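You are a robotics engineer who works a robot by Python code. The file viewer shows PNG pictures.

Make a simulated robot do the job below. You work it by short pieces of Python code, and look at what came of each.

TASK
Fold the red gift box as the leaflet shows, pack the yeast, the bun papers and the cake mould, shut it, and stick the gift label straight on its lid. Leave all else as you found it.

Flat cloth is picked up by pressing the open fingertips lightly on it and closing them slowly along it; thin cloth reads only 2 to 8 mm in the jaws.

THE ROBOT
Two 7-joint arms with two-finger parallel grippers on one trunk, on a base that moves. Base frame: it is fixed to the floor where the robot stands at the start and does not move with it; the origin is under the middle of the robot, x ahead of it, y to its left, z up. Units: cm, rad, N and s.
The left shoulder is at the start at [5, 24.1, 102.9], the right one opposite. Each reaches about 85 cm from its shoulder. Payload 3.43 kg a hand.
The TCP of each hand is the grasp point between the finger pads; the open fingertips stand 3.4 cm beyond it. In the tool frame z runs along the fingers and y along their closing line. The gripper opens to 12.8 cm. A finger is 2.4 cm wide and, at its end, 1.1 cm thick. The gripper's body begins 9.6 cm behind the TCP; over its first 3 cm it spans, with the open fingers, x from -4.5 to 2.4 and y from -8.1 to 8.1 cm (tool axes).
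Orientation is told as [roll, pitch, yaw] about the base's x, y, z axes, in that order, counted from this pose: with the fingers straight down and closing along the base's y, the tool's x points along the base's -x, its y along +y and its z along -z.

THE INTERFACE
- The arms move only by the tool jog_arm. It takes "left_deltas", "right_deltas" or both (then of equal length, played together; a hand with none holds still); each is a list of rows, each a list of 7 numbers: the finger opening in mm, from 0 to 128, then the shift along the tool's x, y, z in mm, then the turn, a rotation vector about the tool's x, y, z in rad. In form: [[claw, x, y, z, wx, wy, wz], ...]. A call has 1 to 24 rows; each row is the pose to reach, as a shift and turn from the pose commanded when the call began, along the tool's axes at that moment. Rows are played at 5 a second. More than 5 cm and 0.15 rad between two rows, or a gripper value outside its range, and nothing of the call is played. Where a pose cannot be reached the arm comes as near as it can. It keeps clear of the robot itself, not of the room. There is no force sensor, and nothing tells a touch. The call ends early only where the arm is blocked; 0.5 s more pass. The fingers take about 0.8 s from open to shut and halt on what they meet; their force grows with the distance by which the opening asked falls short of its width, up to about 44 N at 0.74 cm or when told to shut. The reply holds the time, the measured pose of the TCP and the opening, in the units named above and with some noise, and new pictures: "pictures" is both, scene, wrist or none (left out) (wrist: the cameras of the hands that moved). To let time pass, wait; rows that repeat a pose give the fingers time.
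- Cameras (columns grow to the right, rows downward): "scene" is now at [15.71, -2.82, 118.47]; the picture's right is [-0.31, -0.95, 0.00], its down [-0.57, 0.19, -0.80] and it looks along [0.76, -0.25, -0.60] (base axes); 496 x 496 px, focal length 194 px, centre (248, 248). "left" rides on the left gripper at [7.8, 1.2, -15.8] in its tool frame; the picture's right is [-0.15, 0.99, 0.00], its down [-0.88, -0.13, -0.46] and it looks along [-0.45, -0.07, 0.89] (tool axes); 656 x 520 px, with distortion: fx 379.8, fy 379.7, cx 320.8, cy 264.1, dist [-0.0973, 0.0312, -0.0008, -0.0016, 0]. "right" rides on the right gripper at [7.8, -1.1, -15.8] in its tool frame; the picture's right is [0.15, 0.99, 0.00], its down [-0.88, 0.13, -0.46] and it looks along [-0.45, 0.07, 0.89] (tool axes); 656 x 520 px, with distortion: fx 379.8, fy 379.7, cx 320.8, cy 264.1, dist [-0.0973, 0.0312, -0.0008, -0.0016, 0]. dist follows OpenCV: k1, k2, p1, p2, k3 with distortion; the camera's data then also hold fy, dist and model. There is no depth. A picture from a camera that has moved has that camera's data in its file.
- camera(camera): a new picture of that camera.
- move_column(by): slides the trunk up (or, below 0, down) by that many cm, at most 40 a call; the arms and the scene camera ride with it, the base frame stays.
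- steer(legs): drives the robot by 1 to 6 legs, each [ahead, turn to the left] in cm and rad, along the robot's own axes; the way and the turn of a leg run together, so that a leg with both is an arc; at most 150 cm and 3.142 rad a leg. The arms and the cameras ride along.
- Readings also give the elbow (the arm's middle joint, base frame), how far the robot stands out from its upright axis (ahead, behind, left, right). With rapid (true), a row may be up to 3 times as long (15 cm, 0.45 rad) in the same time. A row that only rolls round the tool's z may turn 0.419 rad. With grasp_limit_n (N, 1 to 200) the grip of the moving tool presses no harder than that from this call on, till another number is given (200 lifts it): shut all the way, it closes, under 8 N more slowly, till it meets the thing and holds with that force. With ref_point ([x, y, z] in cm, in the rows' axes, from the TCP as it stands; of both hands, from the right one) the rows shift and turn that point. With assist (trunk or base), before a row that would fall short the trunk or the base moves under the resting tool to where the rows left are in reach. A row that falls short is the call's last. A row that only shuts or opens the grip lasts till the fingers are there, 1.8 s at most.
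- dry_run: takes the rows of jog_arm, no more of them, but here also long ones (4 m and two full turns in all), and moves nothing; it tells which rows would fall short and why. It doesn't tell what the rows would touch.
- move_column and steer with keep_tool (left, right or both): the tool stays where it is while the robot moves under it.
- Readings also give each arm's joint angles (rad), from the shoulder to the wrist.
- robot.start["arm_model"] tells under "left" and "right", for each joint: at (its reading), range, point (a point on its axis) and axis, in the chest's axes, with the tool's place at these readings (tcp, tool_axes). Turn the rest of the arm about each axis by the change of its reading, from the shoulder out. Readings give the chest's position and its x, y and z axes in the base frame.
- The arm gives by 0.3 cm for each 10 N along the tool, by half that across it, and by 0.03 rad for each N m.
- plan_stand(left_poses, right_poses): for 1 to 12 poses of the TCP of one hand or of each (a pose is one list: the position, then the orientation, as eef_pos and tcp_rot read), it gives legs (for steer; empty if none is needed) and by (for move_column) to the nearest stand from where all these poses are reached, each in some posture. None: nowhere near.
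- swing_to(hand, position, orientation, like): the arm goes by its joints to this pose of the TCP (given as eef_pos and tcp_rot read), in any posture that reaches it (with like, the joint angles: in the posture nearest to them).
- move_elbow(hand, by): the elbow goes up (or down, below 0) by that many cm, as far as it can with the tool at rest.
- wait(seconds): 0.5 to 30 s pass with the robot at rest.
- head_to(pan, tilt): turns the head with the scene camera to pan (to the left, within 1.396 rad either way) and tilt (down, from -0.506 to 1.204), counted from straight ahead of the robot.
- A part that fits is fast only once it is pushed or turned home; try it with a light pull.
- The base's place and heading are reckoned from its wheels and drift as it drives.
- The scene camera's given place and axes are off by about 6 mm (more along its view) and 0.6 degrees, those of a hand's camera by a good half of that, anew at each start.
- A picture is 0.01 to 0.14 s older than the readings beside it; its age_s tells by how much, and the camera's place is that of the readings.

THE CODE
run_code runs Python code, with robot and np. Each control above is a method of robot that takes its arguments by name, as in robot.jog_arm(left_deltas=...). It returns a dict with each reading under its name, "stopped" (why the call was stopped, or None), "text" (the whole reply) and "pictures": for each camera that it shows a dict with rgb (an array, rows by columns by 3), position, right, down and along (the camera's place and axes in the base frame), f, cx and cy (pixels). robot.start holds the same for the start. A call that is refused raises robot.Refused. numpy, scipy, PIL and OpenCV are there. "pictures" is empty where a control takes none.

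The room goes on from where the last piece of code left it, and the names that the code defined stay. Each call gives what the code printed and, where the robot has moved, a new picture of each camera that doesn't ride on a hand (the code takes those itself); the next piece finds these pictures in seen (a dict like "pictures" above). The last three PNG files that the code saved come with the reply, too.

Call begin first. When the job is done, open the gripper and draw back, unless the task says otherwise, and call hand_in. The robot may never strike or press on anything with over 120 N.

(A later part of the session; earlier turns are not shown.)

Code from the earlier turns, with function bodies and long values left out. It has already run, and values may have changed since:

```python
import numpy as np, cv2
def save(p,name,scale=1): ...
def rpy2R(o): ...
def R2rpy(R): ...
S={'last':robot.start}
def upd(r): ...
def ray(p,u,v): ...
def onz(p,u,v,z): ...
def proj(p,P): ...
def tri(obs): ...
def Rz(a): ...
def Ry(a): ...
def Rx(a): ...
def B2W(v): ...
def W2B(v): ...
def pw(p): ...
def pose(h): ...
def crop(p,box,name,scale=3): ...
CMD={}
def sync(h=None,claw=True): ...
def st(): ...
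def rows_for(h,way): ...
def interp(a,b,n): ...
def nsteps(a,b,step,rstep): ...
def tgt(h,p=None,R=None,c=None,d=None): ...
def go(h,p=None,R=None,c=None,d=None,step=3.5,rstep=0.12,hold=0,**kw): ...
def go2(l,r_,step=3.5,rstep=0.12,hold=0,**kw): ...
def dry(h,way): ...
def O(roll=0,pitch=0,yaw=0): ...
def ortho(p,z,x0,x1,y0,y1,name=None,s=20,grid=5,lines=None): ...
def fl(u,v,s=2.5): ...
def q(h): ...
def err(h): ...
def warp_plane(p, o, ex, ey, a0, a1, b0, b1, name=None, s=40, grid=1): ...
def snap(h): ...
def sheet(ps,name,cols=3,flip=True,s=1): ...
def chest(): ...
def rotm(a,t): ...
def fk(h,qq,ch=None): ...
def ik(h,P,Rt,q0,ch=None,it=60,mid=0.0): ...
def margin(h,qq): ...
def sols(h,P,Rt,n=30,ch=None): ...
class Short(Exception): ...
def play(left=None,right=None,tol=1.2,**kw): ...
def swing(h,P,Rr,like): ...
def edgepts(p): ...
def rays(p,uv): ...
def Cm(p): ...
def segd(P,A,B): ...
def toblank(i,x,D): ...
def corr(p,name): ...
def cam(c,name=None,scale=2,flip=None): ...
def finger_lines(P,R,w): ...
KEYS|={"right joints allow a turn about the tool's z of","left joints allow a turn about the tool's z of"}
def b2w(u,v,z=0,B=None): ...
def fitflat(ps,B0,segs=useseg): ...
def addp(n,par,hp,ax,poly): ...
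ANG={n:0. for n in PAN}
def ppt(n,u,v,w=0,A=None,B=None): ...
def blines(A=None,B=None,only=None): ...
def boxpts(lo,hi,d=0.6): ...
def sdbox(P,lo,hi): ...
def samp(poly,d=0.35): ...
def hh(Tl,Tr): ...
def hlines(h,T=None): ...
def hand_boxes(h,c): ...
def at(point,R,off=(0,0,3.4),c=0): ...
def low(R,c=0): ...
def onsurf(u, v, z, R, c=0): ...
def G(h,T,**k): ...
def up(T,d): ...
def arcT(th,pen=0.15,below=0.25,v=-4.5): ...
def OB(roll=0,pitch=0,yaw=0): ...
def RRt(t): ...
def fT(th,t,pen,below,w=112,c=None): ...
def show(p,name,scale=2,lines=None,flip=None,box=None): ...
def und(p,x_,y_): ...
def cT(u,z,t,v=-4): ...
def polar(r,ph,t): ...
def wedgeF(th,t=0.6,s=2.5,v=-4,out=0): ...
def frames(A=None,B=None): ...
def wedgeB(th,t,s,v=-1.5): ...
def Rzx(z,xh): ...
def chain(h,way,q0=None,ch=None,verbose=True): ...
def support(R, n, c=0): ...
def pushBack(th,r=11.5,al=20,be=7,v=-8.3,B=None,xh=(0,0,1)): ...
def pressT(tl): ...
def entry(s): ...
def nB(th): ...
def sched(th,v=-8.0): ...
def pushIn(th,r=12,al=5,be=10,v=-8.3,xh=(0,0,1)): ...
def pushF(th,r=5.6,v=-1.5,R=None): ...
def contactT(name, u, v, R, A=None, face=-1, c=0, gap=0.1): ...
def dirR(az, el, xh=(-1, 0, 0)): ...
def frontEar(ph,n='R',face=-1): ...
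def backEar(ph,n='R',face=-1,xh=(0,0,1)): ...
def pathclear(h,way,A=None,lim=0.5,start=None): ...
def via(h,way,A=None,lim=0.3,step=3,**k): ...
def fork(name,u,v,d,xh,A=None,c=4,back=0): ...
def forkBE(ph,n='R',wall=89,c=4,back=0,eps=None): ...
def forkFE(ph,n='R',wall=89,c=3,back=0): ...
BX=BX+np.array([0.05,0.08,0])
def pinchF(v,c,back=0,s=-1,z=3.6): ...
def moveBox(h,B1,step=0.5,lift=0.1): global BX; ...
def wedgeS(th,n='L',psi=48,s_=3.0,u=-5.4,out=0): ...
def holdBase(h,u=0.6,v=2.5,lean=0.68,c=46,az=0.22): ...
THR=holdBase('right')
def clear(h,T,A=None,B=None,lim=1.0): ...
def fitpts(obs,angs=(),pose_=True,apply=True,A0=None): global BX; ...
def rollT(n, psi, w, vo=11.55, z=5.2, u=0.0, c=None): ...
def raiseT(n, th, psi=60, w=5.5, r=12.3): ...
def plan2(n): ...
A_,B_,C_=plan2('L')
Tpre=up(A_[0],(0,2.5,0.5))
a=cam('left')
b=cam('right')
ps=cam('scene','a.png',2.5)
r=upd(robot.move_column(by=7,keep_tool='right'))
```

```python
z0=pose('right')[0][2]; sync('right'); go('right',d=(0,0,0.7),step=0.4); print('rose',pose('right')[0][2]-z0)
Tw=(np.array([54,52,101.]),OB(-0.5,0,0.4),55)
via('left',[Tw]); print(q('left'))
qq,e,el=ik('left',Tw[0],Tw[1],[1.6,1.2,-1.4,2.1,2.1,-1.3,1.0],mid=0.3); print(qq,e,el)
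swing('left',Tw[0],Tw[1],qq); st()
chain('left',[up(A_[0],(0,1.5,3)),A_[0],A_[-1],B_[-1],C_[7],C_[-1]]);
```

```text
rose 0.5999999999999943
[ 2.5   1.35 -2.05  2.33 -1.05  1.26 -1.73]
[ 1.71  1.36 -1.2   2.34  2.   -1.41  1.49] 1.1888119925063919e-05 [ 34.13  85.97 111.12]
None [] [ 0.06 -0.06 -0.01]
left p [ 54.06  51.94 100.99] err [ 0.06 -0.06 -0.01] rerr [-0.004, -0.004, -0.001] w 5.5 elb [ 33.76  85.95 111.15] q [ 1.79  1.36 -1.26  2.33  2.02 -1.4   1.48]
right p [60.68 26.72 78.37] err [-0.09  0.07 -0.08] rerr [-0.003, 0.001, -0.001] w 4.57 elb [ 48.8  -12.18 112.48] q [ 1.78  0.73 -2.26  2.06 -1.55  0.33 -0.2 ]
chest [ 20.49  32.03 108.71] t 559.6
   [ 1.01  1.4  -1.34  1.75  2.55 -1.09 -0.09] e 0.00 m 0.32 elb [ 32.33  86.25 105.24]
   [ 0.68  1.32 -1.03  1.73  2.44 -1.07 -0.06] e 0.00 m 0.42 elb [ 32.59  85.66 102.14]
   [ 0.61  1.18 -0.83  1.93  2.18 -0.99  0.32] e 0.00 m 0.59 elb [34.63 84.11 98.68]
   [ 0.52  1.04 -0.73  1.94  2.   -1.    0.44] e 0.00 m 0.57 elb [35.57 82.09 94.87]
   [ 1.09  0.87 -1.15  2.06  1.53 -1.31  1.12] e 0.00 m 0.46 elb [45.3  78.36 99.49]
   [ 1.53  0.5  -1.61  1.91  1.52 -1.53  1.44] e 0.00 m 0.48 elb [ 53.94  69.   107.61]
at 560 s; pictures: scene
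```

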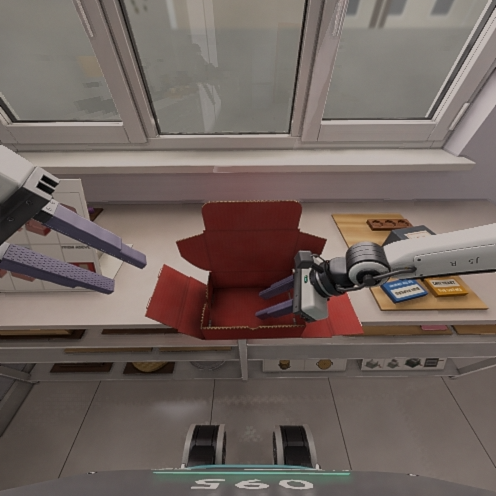

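```python
G('right',up(THR,-0.45),step=0.3); print(err('right'))
via('left',[up(A_[0],(-2,2.5,7)),up(A_[0],(0,2.0,1.0))],step=2.5); st()
a=cam('left');b=cam('right'); show(a,'a.png',2,blines()); show(b,'b.png',1.5,blines())
```

```text
[0.01 0.14 0.48]
left p [59.98 57.8  81.92] err [-0.09 -0.05 -0.24] rerr [-0.004, 0.002, -0.002] w 5.5 elb [ 33.33  86.3  105.72] q [ 1.11  1.37 -1.55  1.69  2.61 -1.06 -0.2 ]
right p [60.73 26.55 77.63] err [0.01 0.14 0.48] rerr [0.011, -0.003, 0.002] w 4.57 elb [ 48.28 -13.13 109.82] q [ 1.64  0.78 -2.13  2.04 -1.62  0.41 -0.21]
chest [ 20.41  31.97 109.34] t 563.7
at 564 s; pictures: scene, a.png, b.png
```

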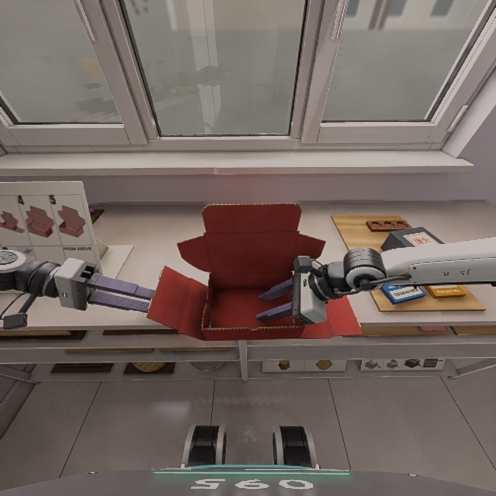

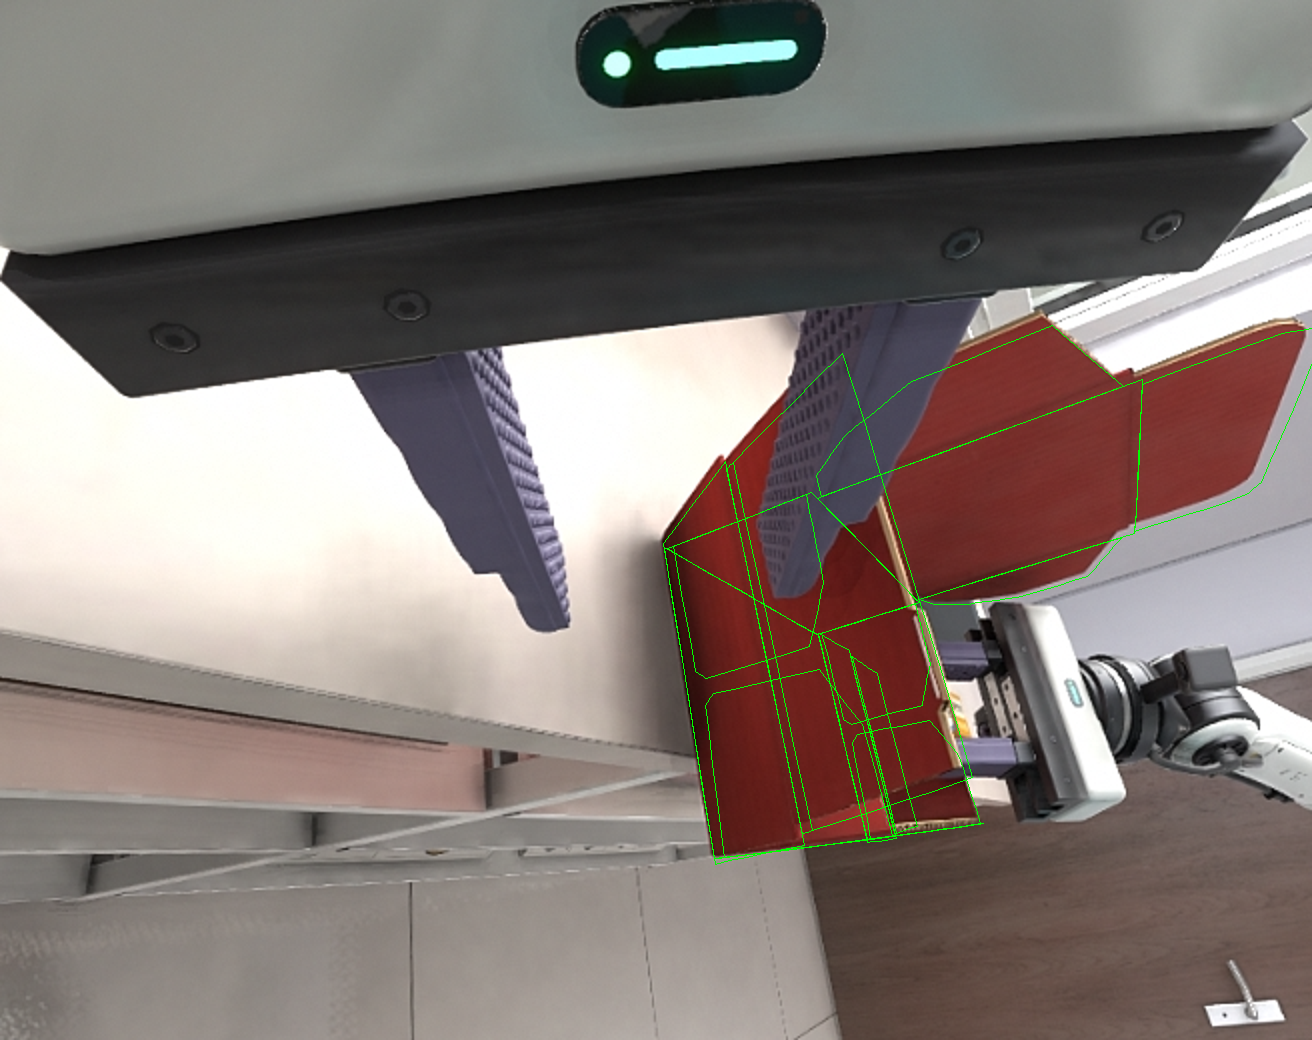

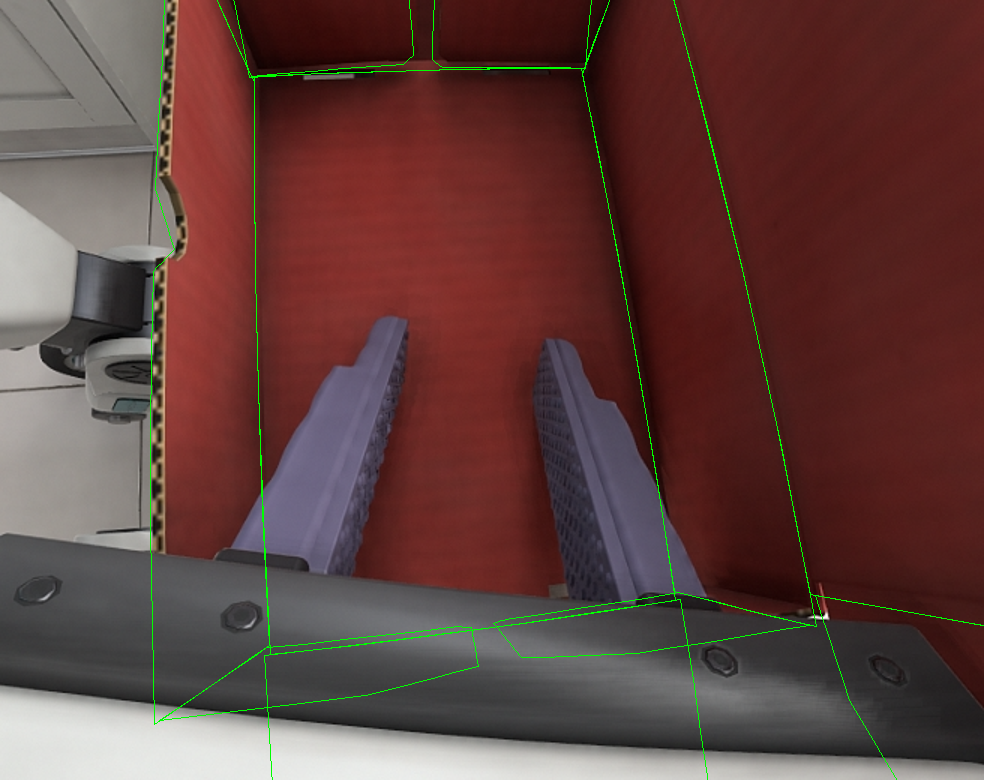

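```python
import inspect
st()
print(BX, ANG)
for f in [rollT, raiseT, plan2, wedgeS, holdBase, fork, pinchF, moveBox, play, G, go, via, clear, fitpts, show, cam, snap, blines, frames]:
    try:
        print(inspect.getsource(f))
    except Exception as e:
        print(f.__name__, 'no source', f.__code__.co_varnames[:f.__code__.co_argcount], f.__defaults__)
```

```text
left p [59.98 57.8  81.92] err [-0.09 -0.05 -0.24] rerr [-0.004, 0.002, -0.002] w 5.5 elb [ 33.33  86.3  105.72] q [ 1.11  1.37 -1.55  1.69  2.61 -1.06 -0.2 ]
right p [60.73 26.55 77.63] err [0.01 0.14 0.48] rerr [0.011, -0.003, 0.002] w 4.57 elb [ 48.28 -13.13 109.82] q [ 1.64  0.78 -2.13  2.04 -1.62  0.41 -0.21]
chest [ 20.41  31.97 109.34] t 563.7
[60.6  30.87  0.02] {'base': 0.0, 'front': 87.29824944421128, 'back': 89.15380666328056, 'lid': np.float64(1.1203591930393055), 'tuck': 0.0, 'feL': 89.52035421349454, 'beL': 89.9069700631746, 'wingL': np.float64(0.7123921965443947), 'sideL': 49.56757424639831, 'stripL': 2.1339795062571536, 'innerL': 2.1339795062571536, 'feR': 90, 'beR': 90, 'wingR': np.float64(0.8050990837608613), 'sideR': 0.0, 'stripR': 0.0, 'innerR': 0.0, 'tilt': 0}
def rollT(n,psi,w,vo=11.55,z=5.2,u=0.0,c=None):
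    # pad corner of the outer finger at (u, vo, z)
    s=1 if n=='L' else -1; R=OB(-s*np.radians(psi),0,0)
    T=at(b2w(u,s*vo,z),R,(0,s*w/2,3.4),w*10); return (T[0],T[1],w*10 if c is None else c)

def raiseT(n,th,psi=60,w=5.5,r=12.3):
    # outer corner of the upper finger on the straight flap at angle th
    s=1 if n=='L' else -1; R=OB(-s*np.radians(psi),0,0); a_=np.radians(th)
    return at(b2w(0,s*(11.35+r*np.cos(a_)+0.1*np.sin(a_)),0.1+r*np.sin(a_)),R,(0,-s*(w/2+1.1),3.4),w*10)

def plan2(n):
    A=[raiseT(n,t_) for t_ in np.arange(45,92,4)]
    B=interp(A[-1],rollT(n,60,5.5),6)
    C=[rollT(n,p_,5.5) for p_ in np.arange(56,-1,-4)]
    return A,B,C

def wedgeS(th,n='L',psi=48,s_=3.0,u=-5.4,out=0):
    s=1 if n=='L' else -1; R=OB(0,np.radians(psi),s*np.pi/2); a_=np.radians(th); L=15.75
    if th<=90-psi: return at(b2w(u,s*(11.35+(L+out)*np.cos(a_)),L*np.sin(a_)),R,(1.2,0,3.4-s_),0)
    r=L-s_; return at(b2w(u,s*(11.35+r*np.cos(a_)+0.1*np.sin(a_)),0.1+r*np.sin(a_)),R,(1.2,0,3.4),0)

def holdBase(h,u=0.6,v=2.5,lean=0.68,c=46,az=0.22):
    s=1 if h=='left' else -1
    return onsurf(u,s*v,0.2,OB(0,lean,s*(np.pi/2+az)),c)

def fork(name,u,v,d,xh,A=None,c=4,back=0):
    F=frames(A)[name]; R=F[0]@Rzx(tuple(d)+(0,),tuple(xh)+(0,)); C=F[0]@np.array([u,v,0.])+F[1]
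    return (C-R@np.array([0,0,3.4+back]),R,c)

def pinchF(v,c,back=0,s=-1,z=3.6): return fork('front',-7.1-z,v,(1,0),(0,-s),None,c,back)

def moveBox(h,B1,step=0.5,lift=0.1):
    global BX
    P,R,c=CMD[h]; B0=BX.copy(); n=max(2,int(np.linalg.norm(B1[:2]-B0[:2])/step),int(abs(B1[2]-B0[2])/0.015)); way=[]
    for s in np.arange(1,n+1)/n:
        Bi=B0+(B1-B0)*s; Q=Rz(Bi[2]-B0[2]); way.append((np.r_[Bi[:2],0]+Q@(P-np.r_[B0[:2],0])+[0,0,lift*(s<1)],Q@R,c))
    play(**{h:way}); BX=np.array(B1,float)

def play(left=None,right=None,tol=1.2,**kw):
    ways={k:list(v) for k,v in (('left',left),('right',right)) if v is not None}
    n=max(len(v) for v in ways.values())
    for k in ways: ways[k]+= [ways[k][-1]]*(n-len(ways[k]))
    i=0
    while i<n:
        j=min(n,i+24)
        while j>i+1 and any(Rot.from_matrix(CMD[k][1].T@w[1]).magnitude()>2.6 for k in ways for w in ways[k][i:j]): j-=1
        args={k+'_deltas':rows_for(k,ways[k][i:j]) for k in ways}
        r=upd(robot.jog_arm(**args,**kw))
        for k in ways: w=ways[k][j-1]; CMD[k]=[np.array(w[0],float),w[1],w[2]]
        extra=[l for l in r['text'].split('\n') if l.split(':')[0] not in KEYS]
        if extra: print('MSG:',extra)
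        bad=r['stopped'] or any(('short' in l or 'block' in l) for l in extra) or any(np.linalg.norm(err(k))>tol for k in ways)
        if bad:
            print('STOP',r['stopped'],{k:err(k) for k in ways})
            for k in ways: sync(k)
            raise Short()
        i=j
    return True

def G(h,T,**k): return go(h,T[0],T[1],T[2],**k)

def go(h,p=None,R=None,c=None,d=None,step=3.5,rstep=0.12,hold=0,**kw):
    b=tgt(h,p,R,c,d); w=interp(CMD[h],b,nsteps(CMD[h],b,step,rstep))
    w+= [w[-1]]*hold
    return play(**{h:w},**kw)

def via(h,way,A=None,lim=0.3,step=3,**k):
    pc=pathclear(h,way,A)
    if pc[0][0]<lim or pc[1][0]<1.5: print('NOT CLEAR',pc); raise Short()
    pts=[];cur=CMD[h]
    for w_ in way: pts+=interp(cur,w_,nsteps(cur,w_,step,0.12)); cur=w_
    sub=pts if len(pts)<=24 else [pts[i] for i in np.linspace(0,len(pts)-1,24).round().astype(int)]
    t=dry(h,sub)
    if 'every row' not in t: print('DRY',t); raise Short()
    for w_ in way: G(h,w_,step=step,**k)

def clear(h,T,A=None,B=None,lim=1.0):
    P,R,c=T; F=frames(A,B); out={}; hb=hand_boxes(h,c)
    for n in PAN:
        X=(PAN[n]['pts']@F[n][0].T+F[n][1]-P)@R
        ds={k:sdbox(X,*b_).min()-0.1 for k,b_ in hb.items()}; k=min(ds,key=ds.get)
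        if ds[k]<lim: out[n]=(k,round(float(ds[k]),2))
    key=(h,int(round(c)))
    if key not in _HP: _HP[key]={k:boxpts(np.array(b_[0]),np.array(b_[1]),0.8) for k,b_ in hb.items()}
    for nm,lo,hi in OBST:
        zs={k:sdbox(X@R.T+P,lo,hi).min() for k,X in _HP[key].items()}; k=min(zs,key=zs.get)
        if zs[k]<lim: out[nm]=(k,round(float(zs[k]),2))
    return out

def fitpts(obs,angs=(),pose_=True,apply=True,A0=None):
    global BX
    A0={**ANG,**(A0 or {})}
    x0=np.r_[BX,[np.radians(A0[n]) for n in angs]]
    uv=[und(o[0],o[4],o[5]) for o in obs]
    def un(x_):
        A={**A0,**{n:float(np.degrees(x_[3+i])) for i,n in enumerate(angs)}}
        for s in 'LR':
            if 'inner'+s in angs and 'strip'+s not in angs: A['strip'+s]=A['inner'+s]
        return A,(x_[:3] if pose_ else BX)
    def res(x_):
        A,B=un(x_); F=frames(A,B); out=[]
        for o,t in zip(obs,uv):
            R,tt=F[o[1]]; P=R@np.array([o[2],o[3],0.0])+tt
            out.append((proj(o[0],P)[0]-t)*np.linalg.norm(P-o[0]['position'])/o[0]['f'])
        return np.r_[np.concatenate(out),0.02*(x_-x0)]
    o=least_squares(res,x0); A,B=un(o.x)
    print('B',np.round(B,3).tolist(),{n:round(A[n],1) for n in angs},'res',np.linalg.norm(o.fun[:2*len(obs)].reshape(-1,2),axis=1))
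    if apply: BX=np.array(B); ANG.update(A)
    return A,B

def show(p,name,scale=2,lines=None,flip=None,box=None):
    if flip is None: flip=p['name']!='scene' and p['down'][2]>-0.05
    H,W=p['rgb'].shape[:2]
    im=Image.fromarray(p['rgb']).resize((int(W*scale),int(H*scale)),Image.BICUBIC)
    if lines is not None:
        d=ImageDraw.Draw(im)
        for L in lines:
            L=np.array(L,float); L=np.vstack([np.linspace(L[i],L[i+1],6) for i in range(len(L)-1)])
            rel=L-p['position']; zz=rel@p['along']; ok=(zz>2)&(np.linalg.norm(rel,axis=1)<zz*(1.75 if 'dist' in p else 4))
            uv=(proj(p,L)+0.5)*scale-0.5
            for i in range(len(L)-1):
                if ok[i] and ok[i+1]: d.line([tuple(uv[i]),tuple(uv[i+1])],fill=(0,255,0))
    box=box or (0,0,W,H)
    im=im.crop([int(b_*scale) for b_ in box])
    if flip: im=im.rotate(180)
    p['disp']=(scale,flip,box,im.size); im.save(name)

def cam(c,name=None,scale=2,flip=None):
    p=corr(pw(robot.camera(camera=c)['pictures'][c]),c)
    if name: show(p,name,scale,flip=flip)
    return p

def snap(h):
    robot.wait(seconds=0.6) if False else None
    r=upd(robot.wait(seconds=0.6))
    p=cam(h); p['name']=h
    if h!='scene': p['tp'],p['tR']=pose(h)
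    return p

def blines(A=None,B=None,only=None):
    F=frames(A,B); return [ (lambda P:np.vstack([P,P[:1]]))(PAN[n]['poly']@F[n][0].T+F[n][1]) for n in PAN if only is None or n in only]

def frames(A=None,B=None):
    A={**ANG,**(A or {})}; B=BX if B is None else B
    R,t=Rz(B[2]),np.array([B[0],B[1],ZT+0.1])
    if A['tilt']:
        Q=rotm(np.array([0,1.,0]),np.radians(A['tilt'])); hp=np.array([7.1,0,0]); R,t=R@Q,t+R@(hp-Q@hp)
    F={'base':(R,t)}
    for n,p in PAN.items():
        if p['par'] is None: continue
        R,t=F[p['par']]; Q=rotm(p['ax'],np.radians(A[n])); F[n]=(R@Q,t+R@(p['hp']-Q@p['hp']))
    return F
at 564 s; pictures: none, as the robot has not moved
```

```python
G('left',A_[0]); play(left=A_[1:]); play(left=B_)
st()
pl=snap('left'); pr=snap('right'); ps=snap('scene')
show(pl,'l.png',1.5); show(pr,'r.png',1.5); show(ps,'s.png',2)
```

```text
left p [60.3  44.08 83.34] err [-0.02  0.09  0.06] rerr [-0.004, 0.001, -0.0] w 5.49 elb [ 39.06  84.04 104.58] q [ 1.24  1.18 -1.64  1.93  2.43 -0.71  0.14]
right p [60.73 26.55 77.63] err [0.01 0.14 0.48] rerr [0.012, -0.002, 0.002] w 4.57 elb [ 48.21 -13.26 110.04] q [ 1.64  0.78 -2.13  2.04 -1.62  0.41 -0.21]
chest [ 20.41  32.05 109.25] t 568.7
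at 571 s; pictures: scene, l.png, r.png, s.png
```

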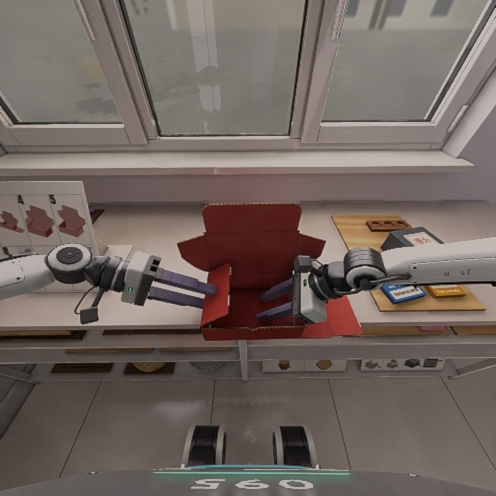

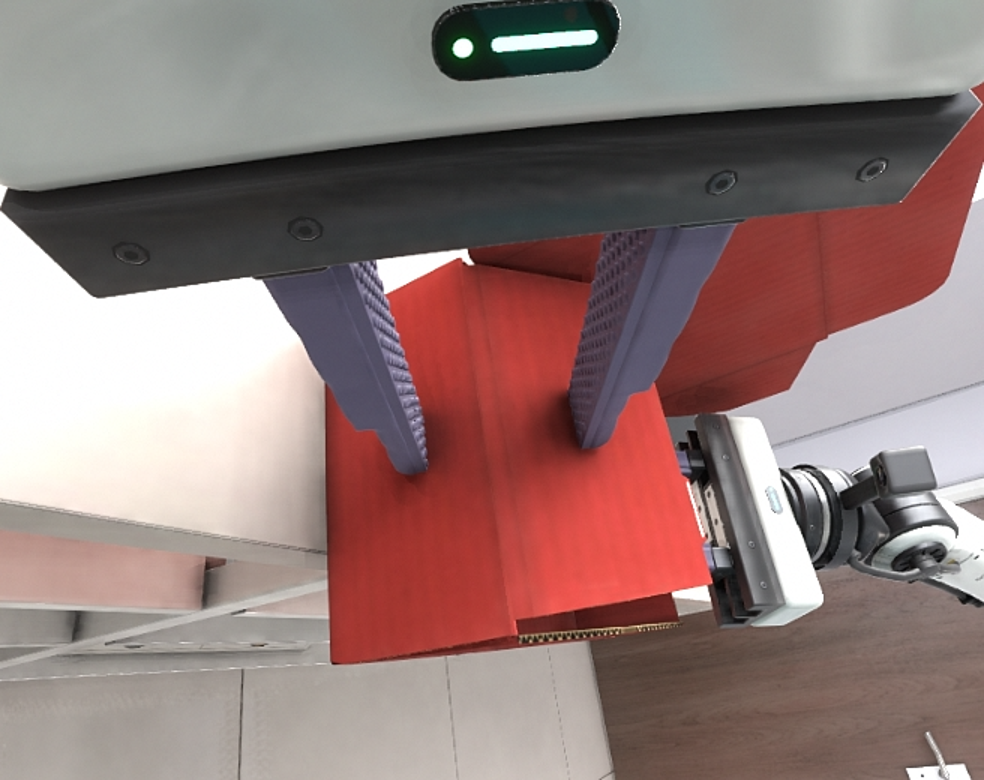

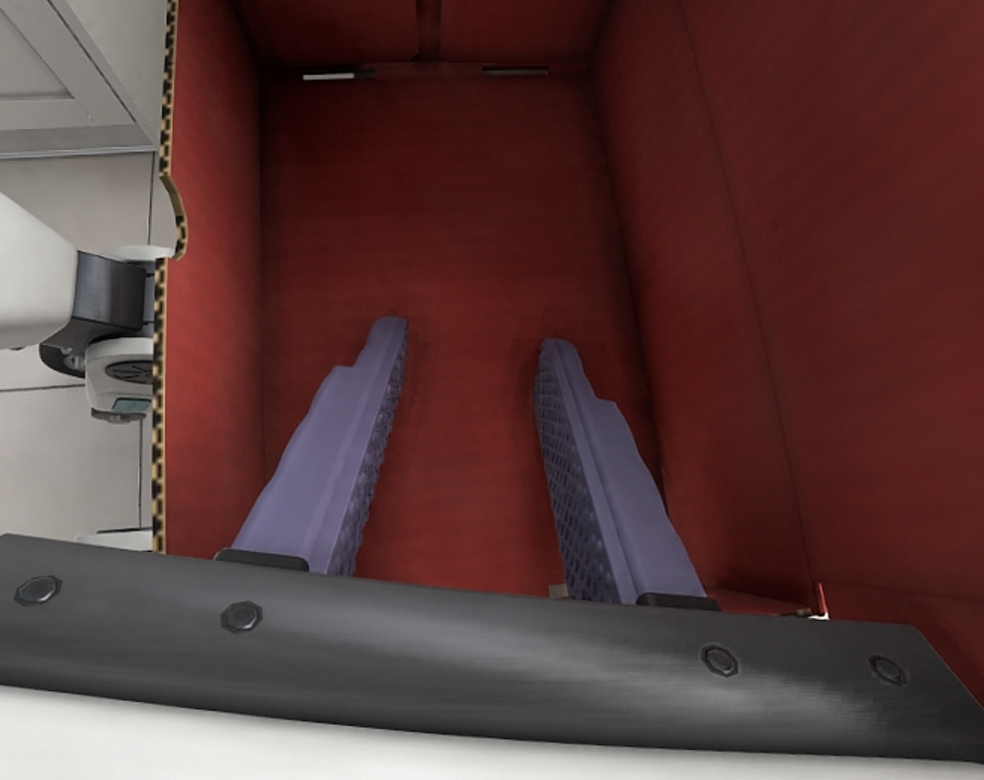

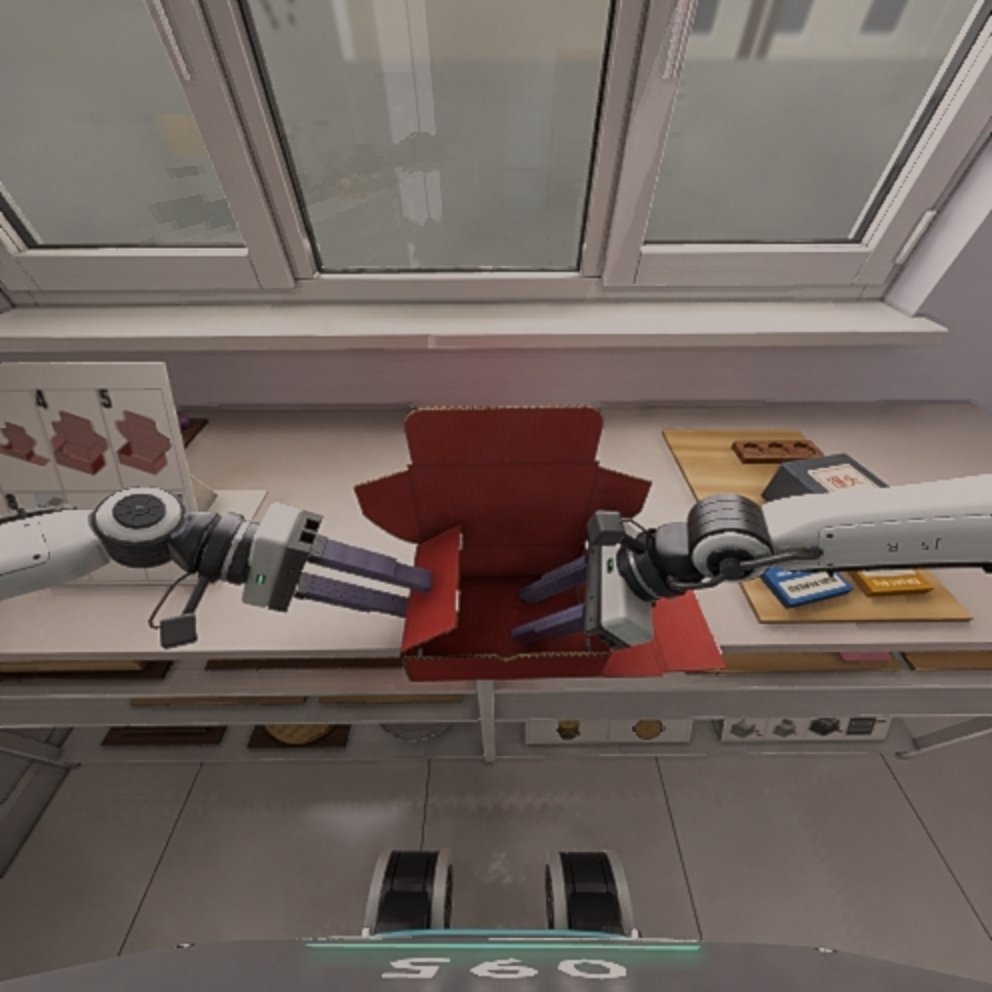

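```python
print(len(C_))
play(left=C_[:8])
st()
pl=snap('left'); pr=snap('right'); ps=snap('scene')
show(pl,'l.png',1.5,lines=blines({'sideL':90},only=['sideL','front','base'])); show(pr,'r.png',1.5,lines=blines({'sideL':90},only=['sideL','front','base'])); show(ps,'s.png',4,box=(150,180,380,360))
```

```text
15
left p [60.34 41.55 83.5 ] err [-0.03 -0.04  0.01] rerr [-0.0, 0.001, 0.002] w 5.53 elb [ 47.03  78.8  111.75] q [ 1.72  0.89 -1.91  2.06  1.78 -0.89  1.09]
right p [60.73 26.51 77.63] err [0.01 0.09 0.48] rerr [0.01, -0.004, 0.003] w 4.57 elb [ 48.3  -12.89 109.69] q [ 1.64  0.79 -2.12  2.04 -1.61  0.42 -0.21]
chest [ 20.25  31.98 109.24] t 572.6
at 574 s; pictures: scene, l.png, r.png, s.png
```

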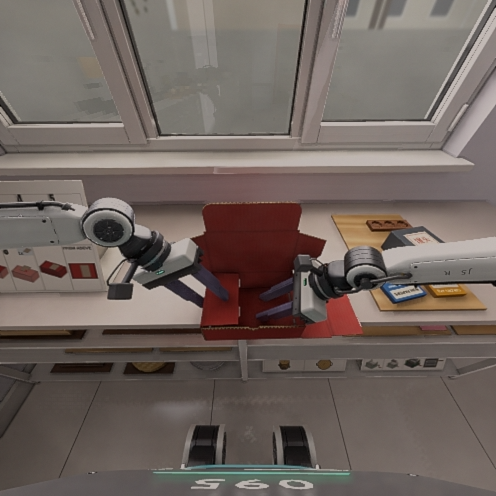

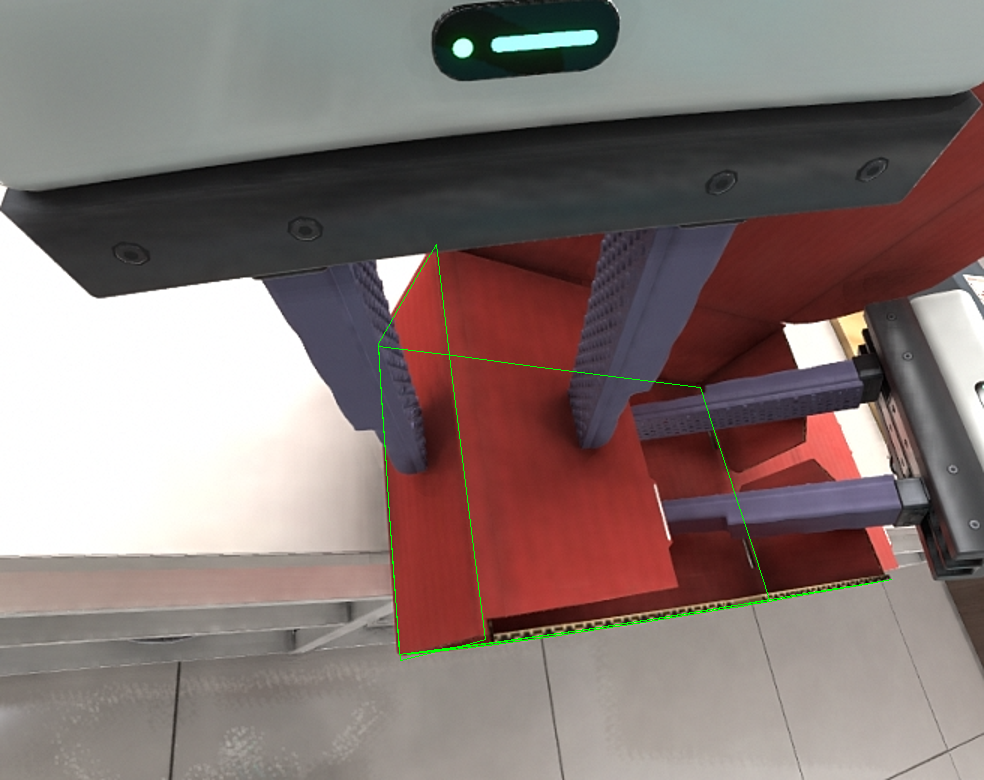

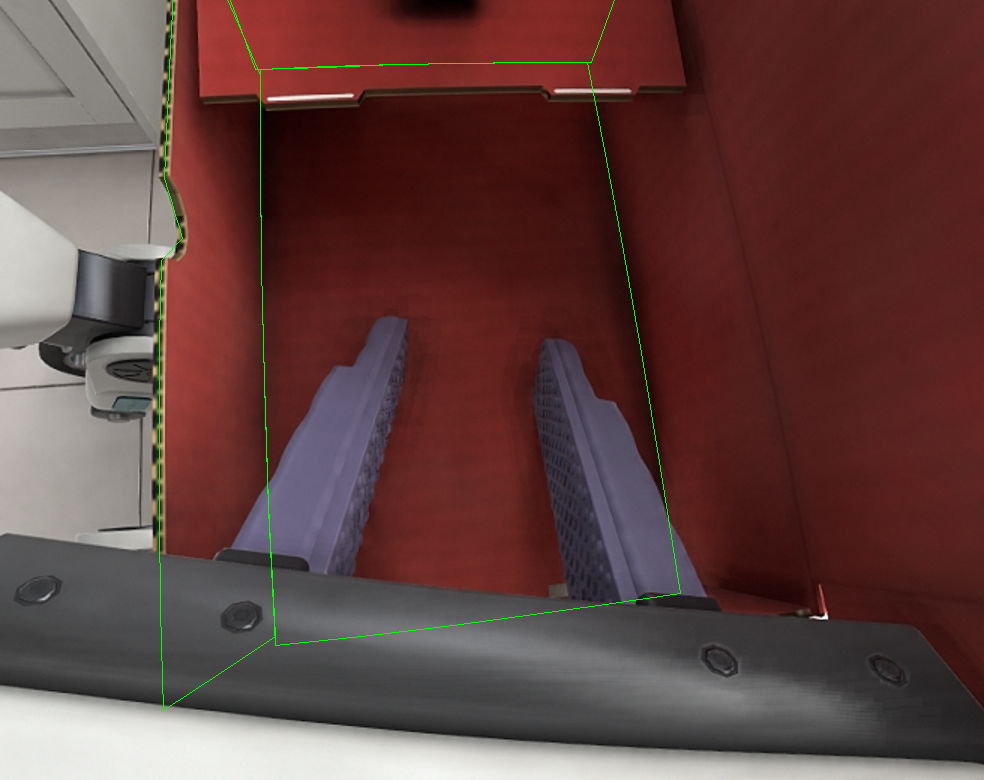

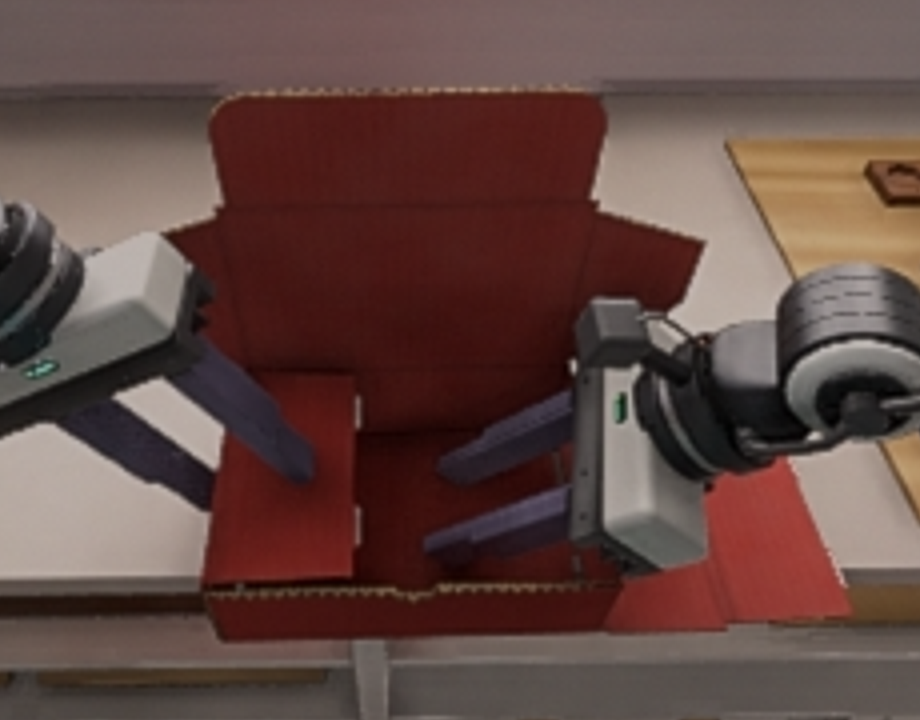

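```python
play(left=C_[8:])
st()
def look3(A=None,only=('sideL','front','base'),box=(150,180,380,360)):
    global pl,pr,ps
    pl=snap('left'); pr=cam('right'); pr['name']='right'; ps=cam('scene'); ps['name']='scene'
    L=blines(A,only=only) if only else None
    show(pl,'l.png',1.5,lines=L); show(pr,'r.png',1.5,lines=L); show(ps,'s.png',4,box=box)
look3({'sideL':90})
```

```text
left p [60.45 39.74 82.67] err [0.04 0.06 0.07] rerr [-0.0, 0.001, -0.001] w 5.49 elb [ 53.63  67.31 115.76] q [ 1.84  0.44 -1.97  1.91  1.71 -1.23  1.43]
right p [60.73 26.51 77.63] err [0.01 0.09 0.48] rerr [0.008, -0.004, -0.0] w 4.57 elb [ 48.3  -12.89 109.69] q [ 1.64  0.79 -2.12  2.04 -1.62  0.42 -0.21]
chest [ 20.46  31.96 109.06] t 576.0
at 577 s; pictures: scene, l.png, r.png, s.png
```

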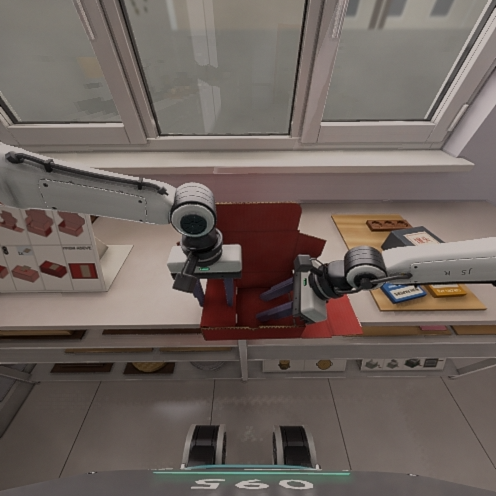

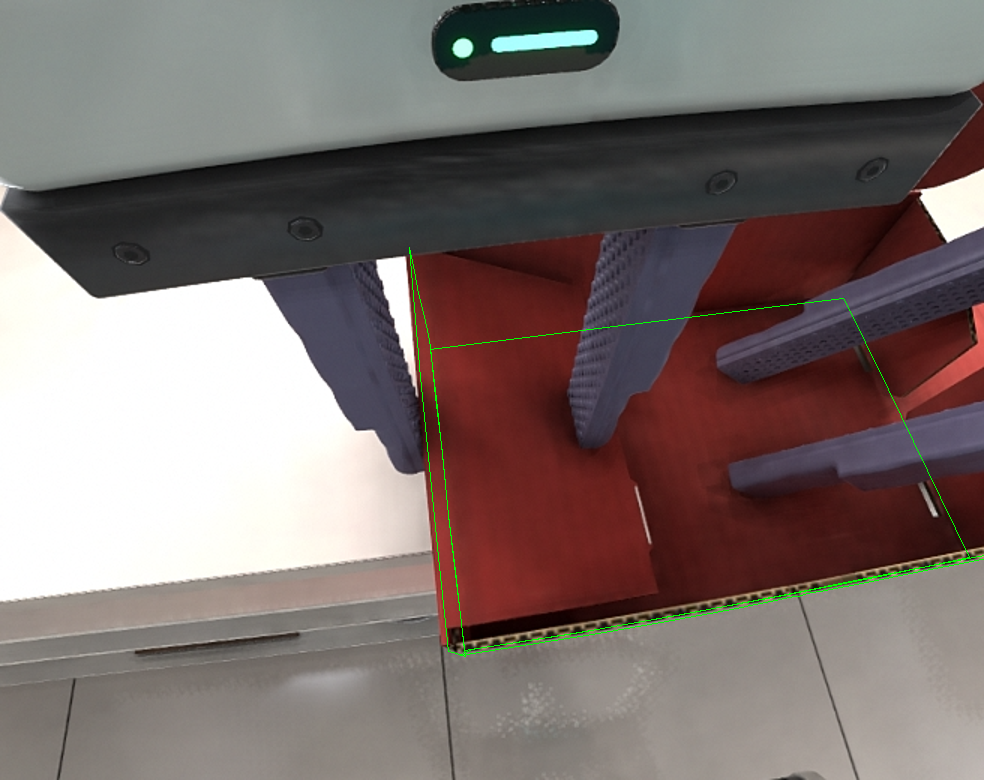

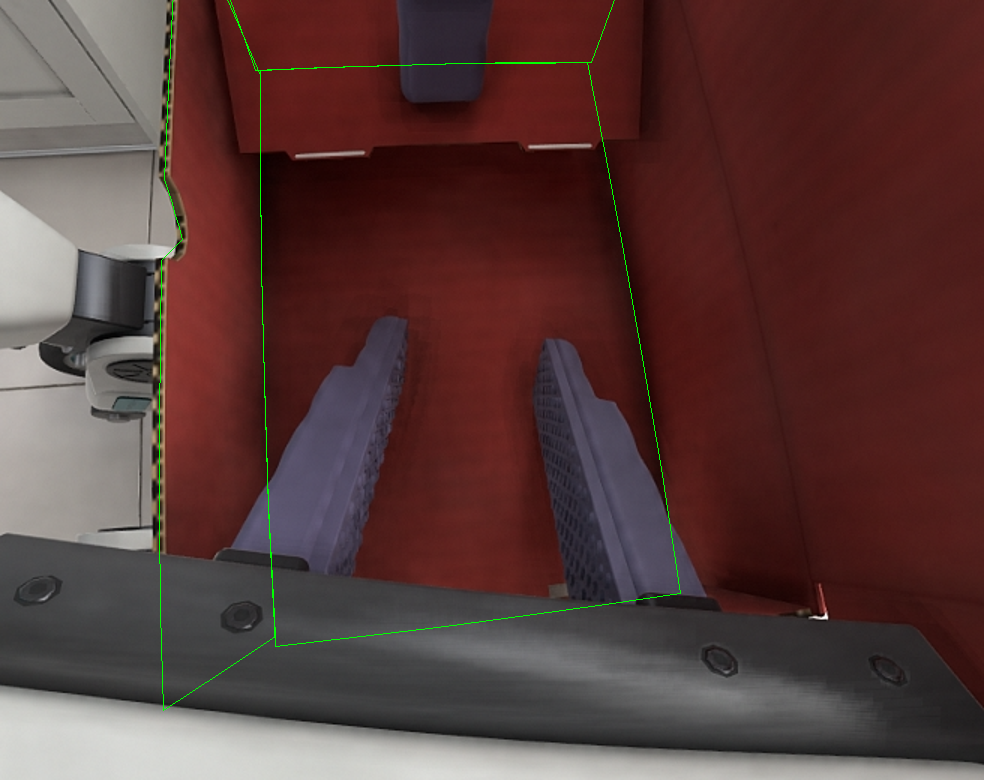

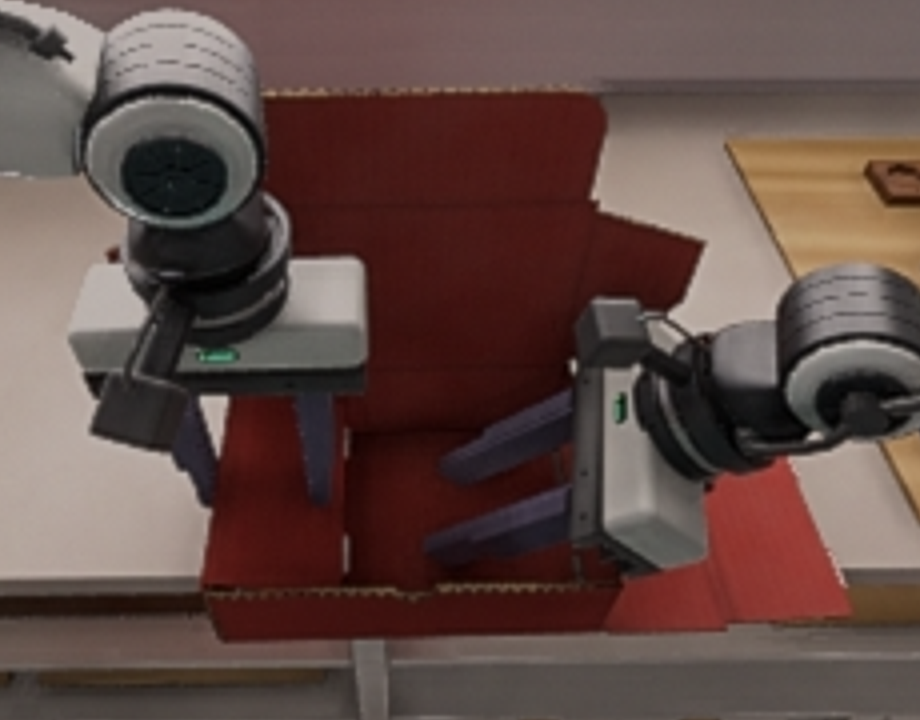

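```python
zf=lambda w: 7.75-np.sqrt(30.8-(w-0.8)**2)
way=[rollT('L',0,5.5,z=4.8)]
for w in [5.1,4.7,4.3,3.9,3.5,3.0,2.5]:
    way+= [rollT('L',0,w,z=zf(w))]*2
play(left=way)
st()
look3({'sideL':90})
```

```text
left p [60.27 41.17 80.37] err [-0.11 -0.01  0.5 ] rerr [-0.003, -0.004, -0.001] w 2.55 elb [ 53.77  68.26 114.77] q [ 1.79  0.47 -2.01  1.93  1.64 -1.19  1.42]
right p [60.74 26.5  77.63] err [0.01 0.08 0.48] rerr [0.008, -0.004, -0.0] w 4.57 elb [ 48.41 -13.09 109.71] q [ 1.63  0.78 -2.12  2.04 -1.63  0.42 -0.21]
chest [ 20.33  31.89 109.51] t 579.7
at 580 s; pictures: scene, l.png, r.png, s.png
```

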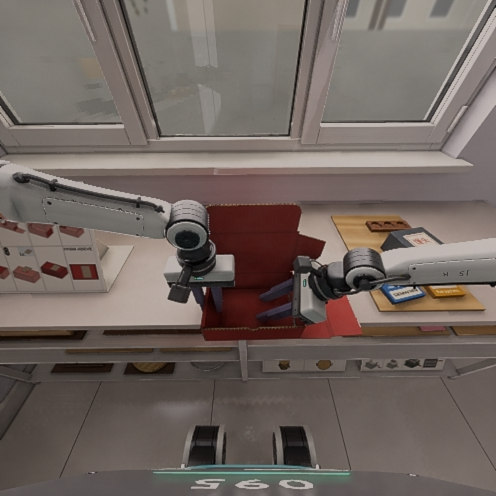

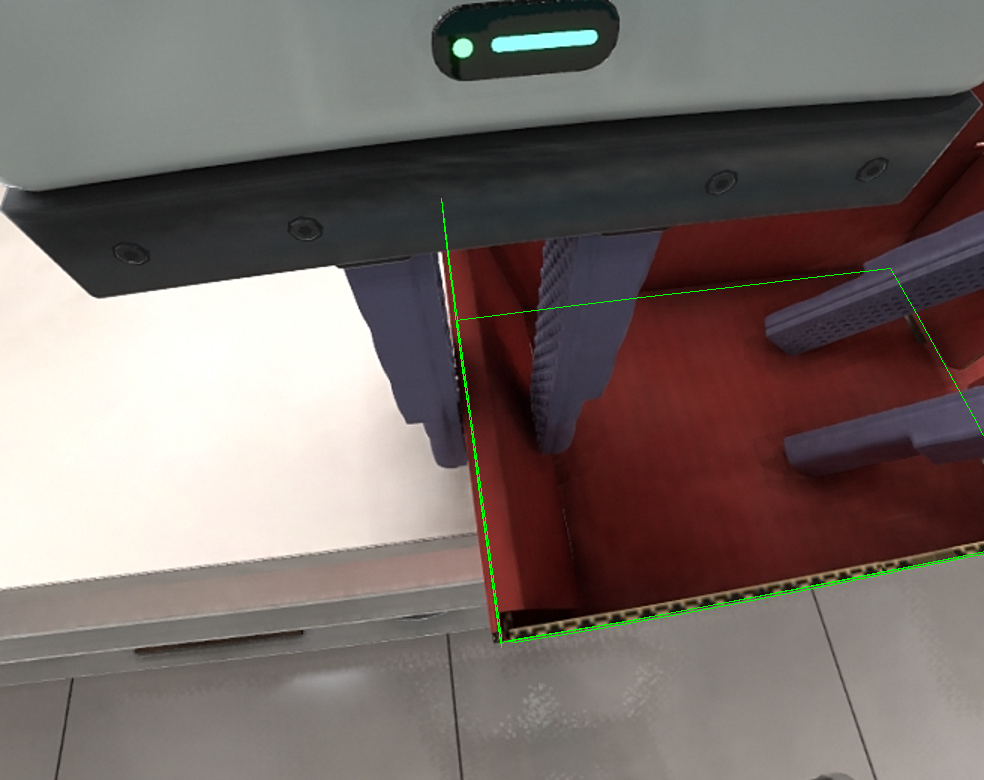

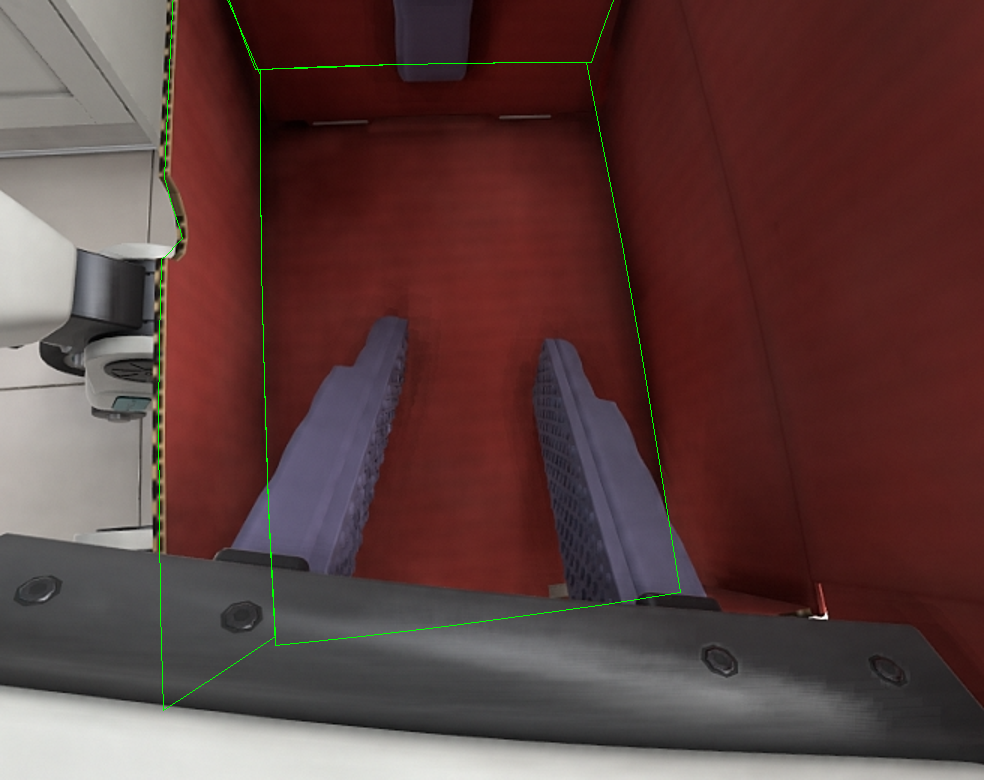

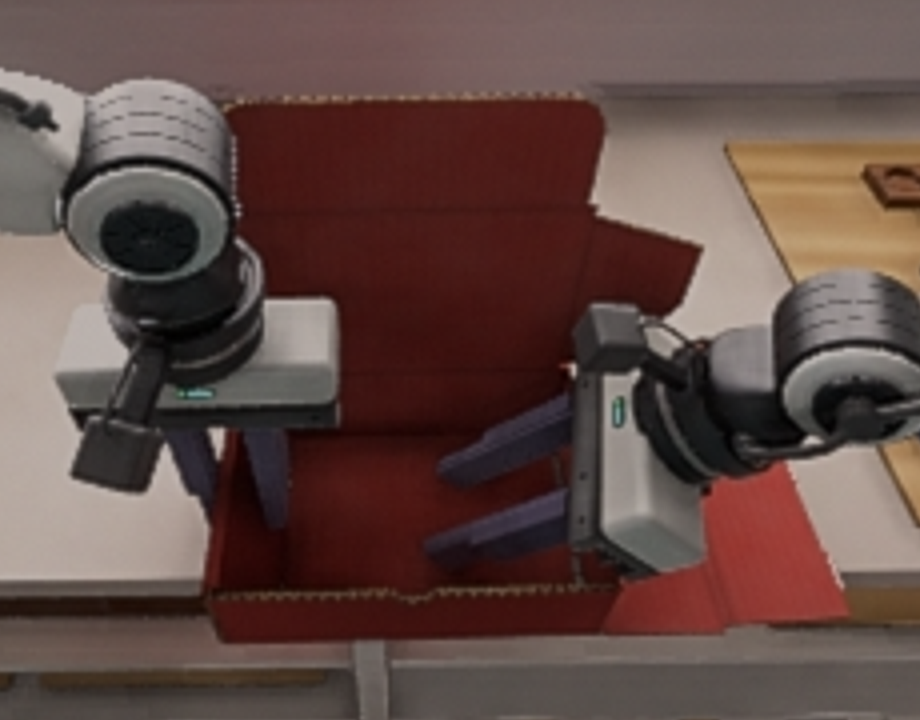

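```python
way=[]
for w in [2.1,1.7]:
    way+= [rollT('L',0,w,z=2.5)]*3
play(left=way,grasp_limit_n=25)
st()
look3({'sideL':90},only=None)
```

```text
left p [60.38 41.43 80.37] err [ 0.01 -0.14  0.47] rerr [-0.021, -0.006, -0.003] w 2.26 elb [ 53.17  69.15 114.82] q [ 1.79  0.5  -2.01  1.94  1.64 -1.17  1.41]
right p [60.74 26.5  77.63] err [0.01 0.08 0.48] rerr [0.008, -0.006, -0.001] w 4.57 elb [ 48.41 -13.09 109.71] q [ 1.63  0.78 -2.12  2.04 -1.63  0.42 -0.21]
chest [ 20.33  31.87 109.51] t 581.6
at 582 s; pictures: scene, l.png, r.png, s.png
```

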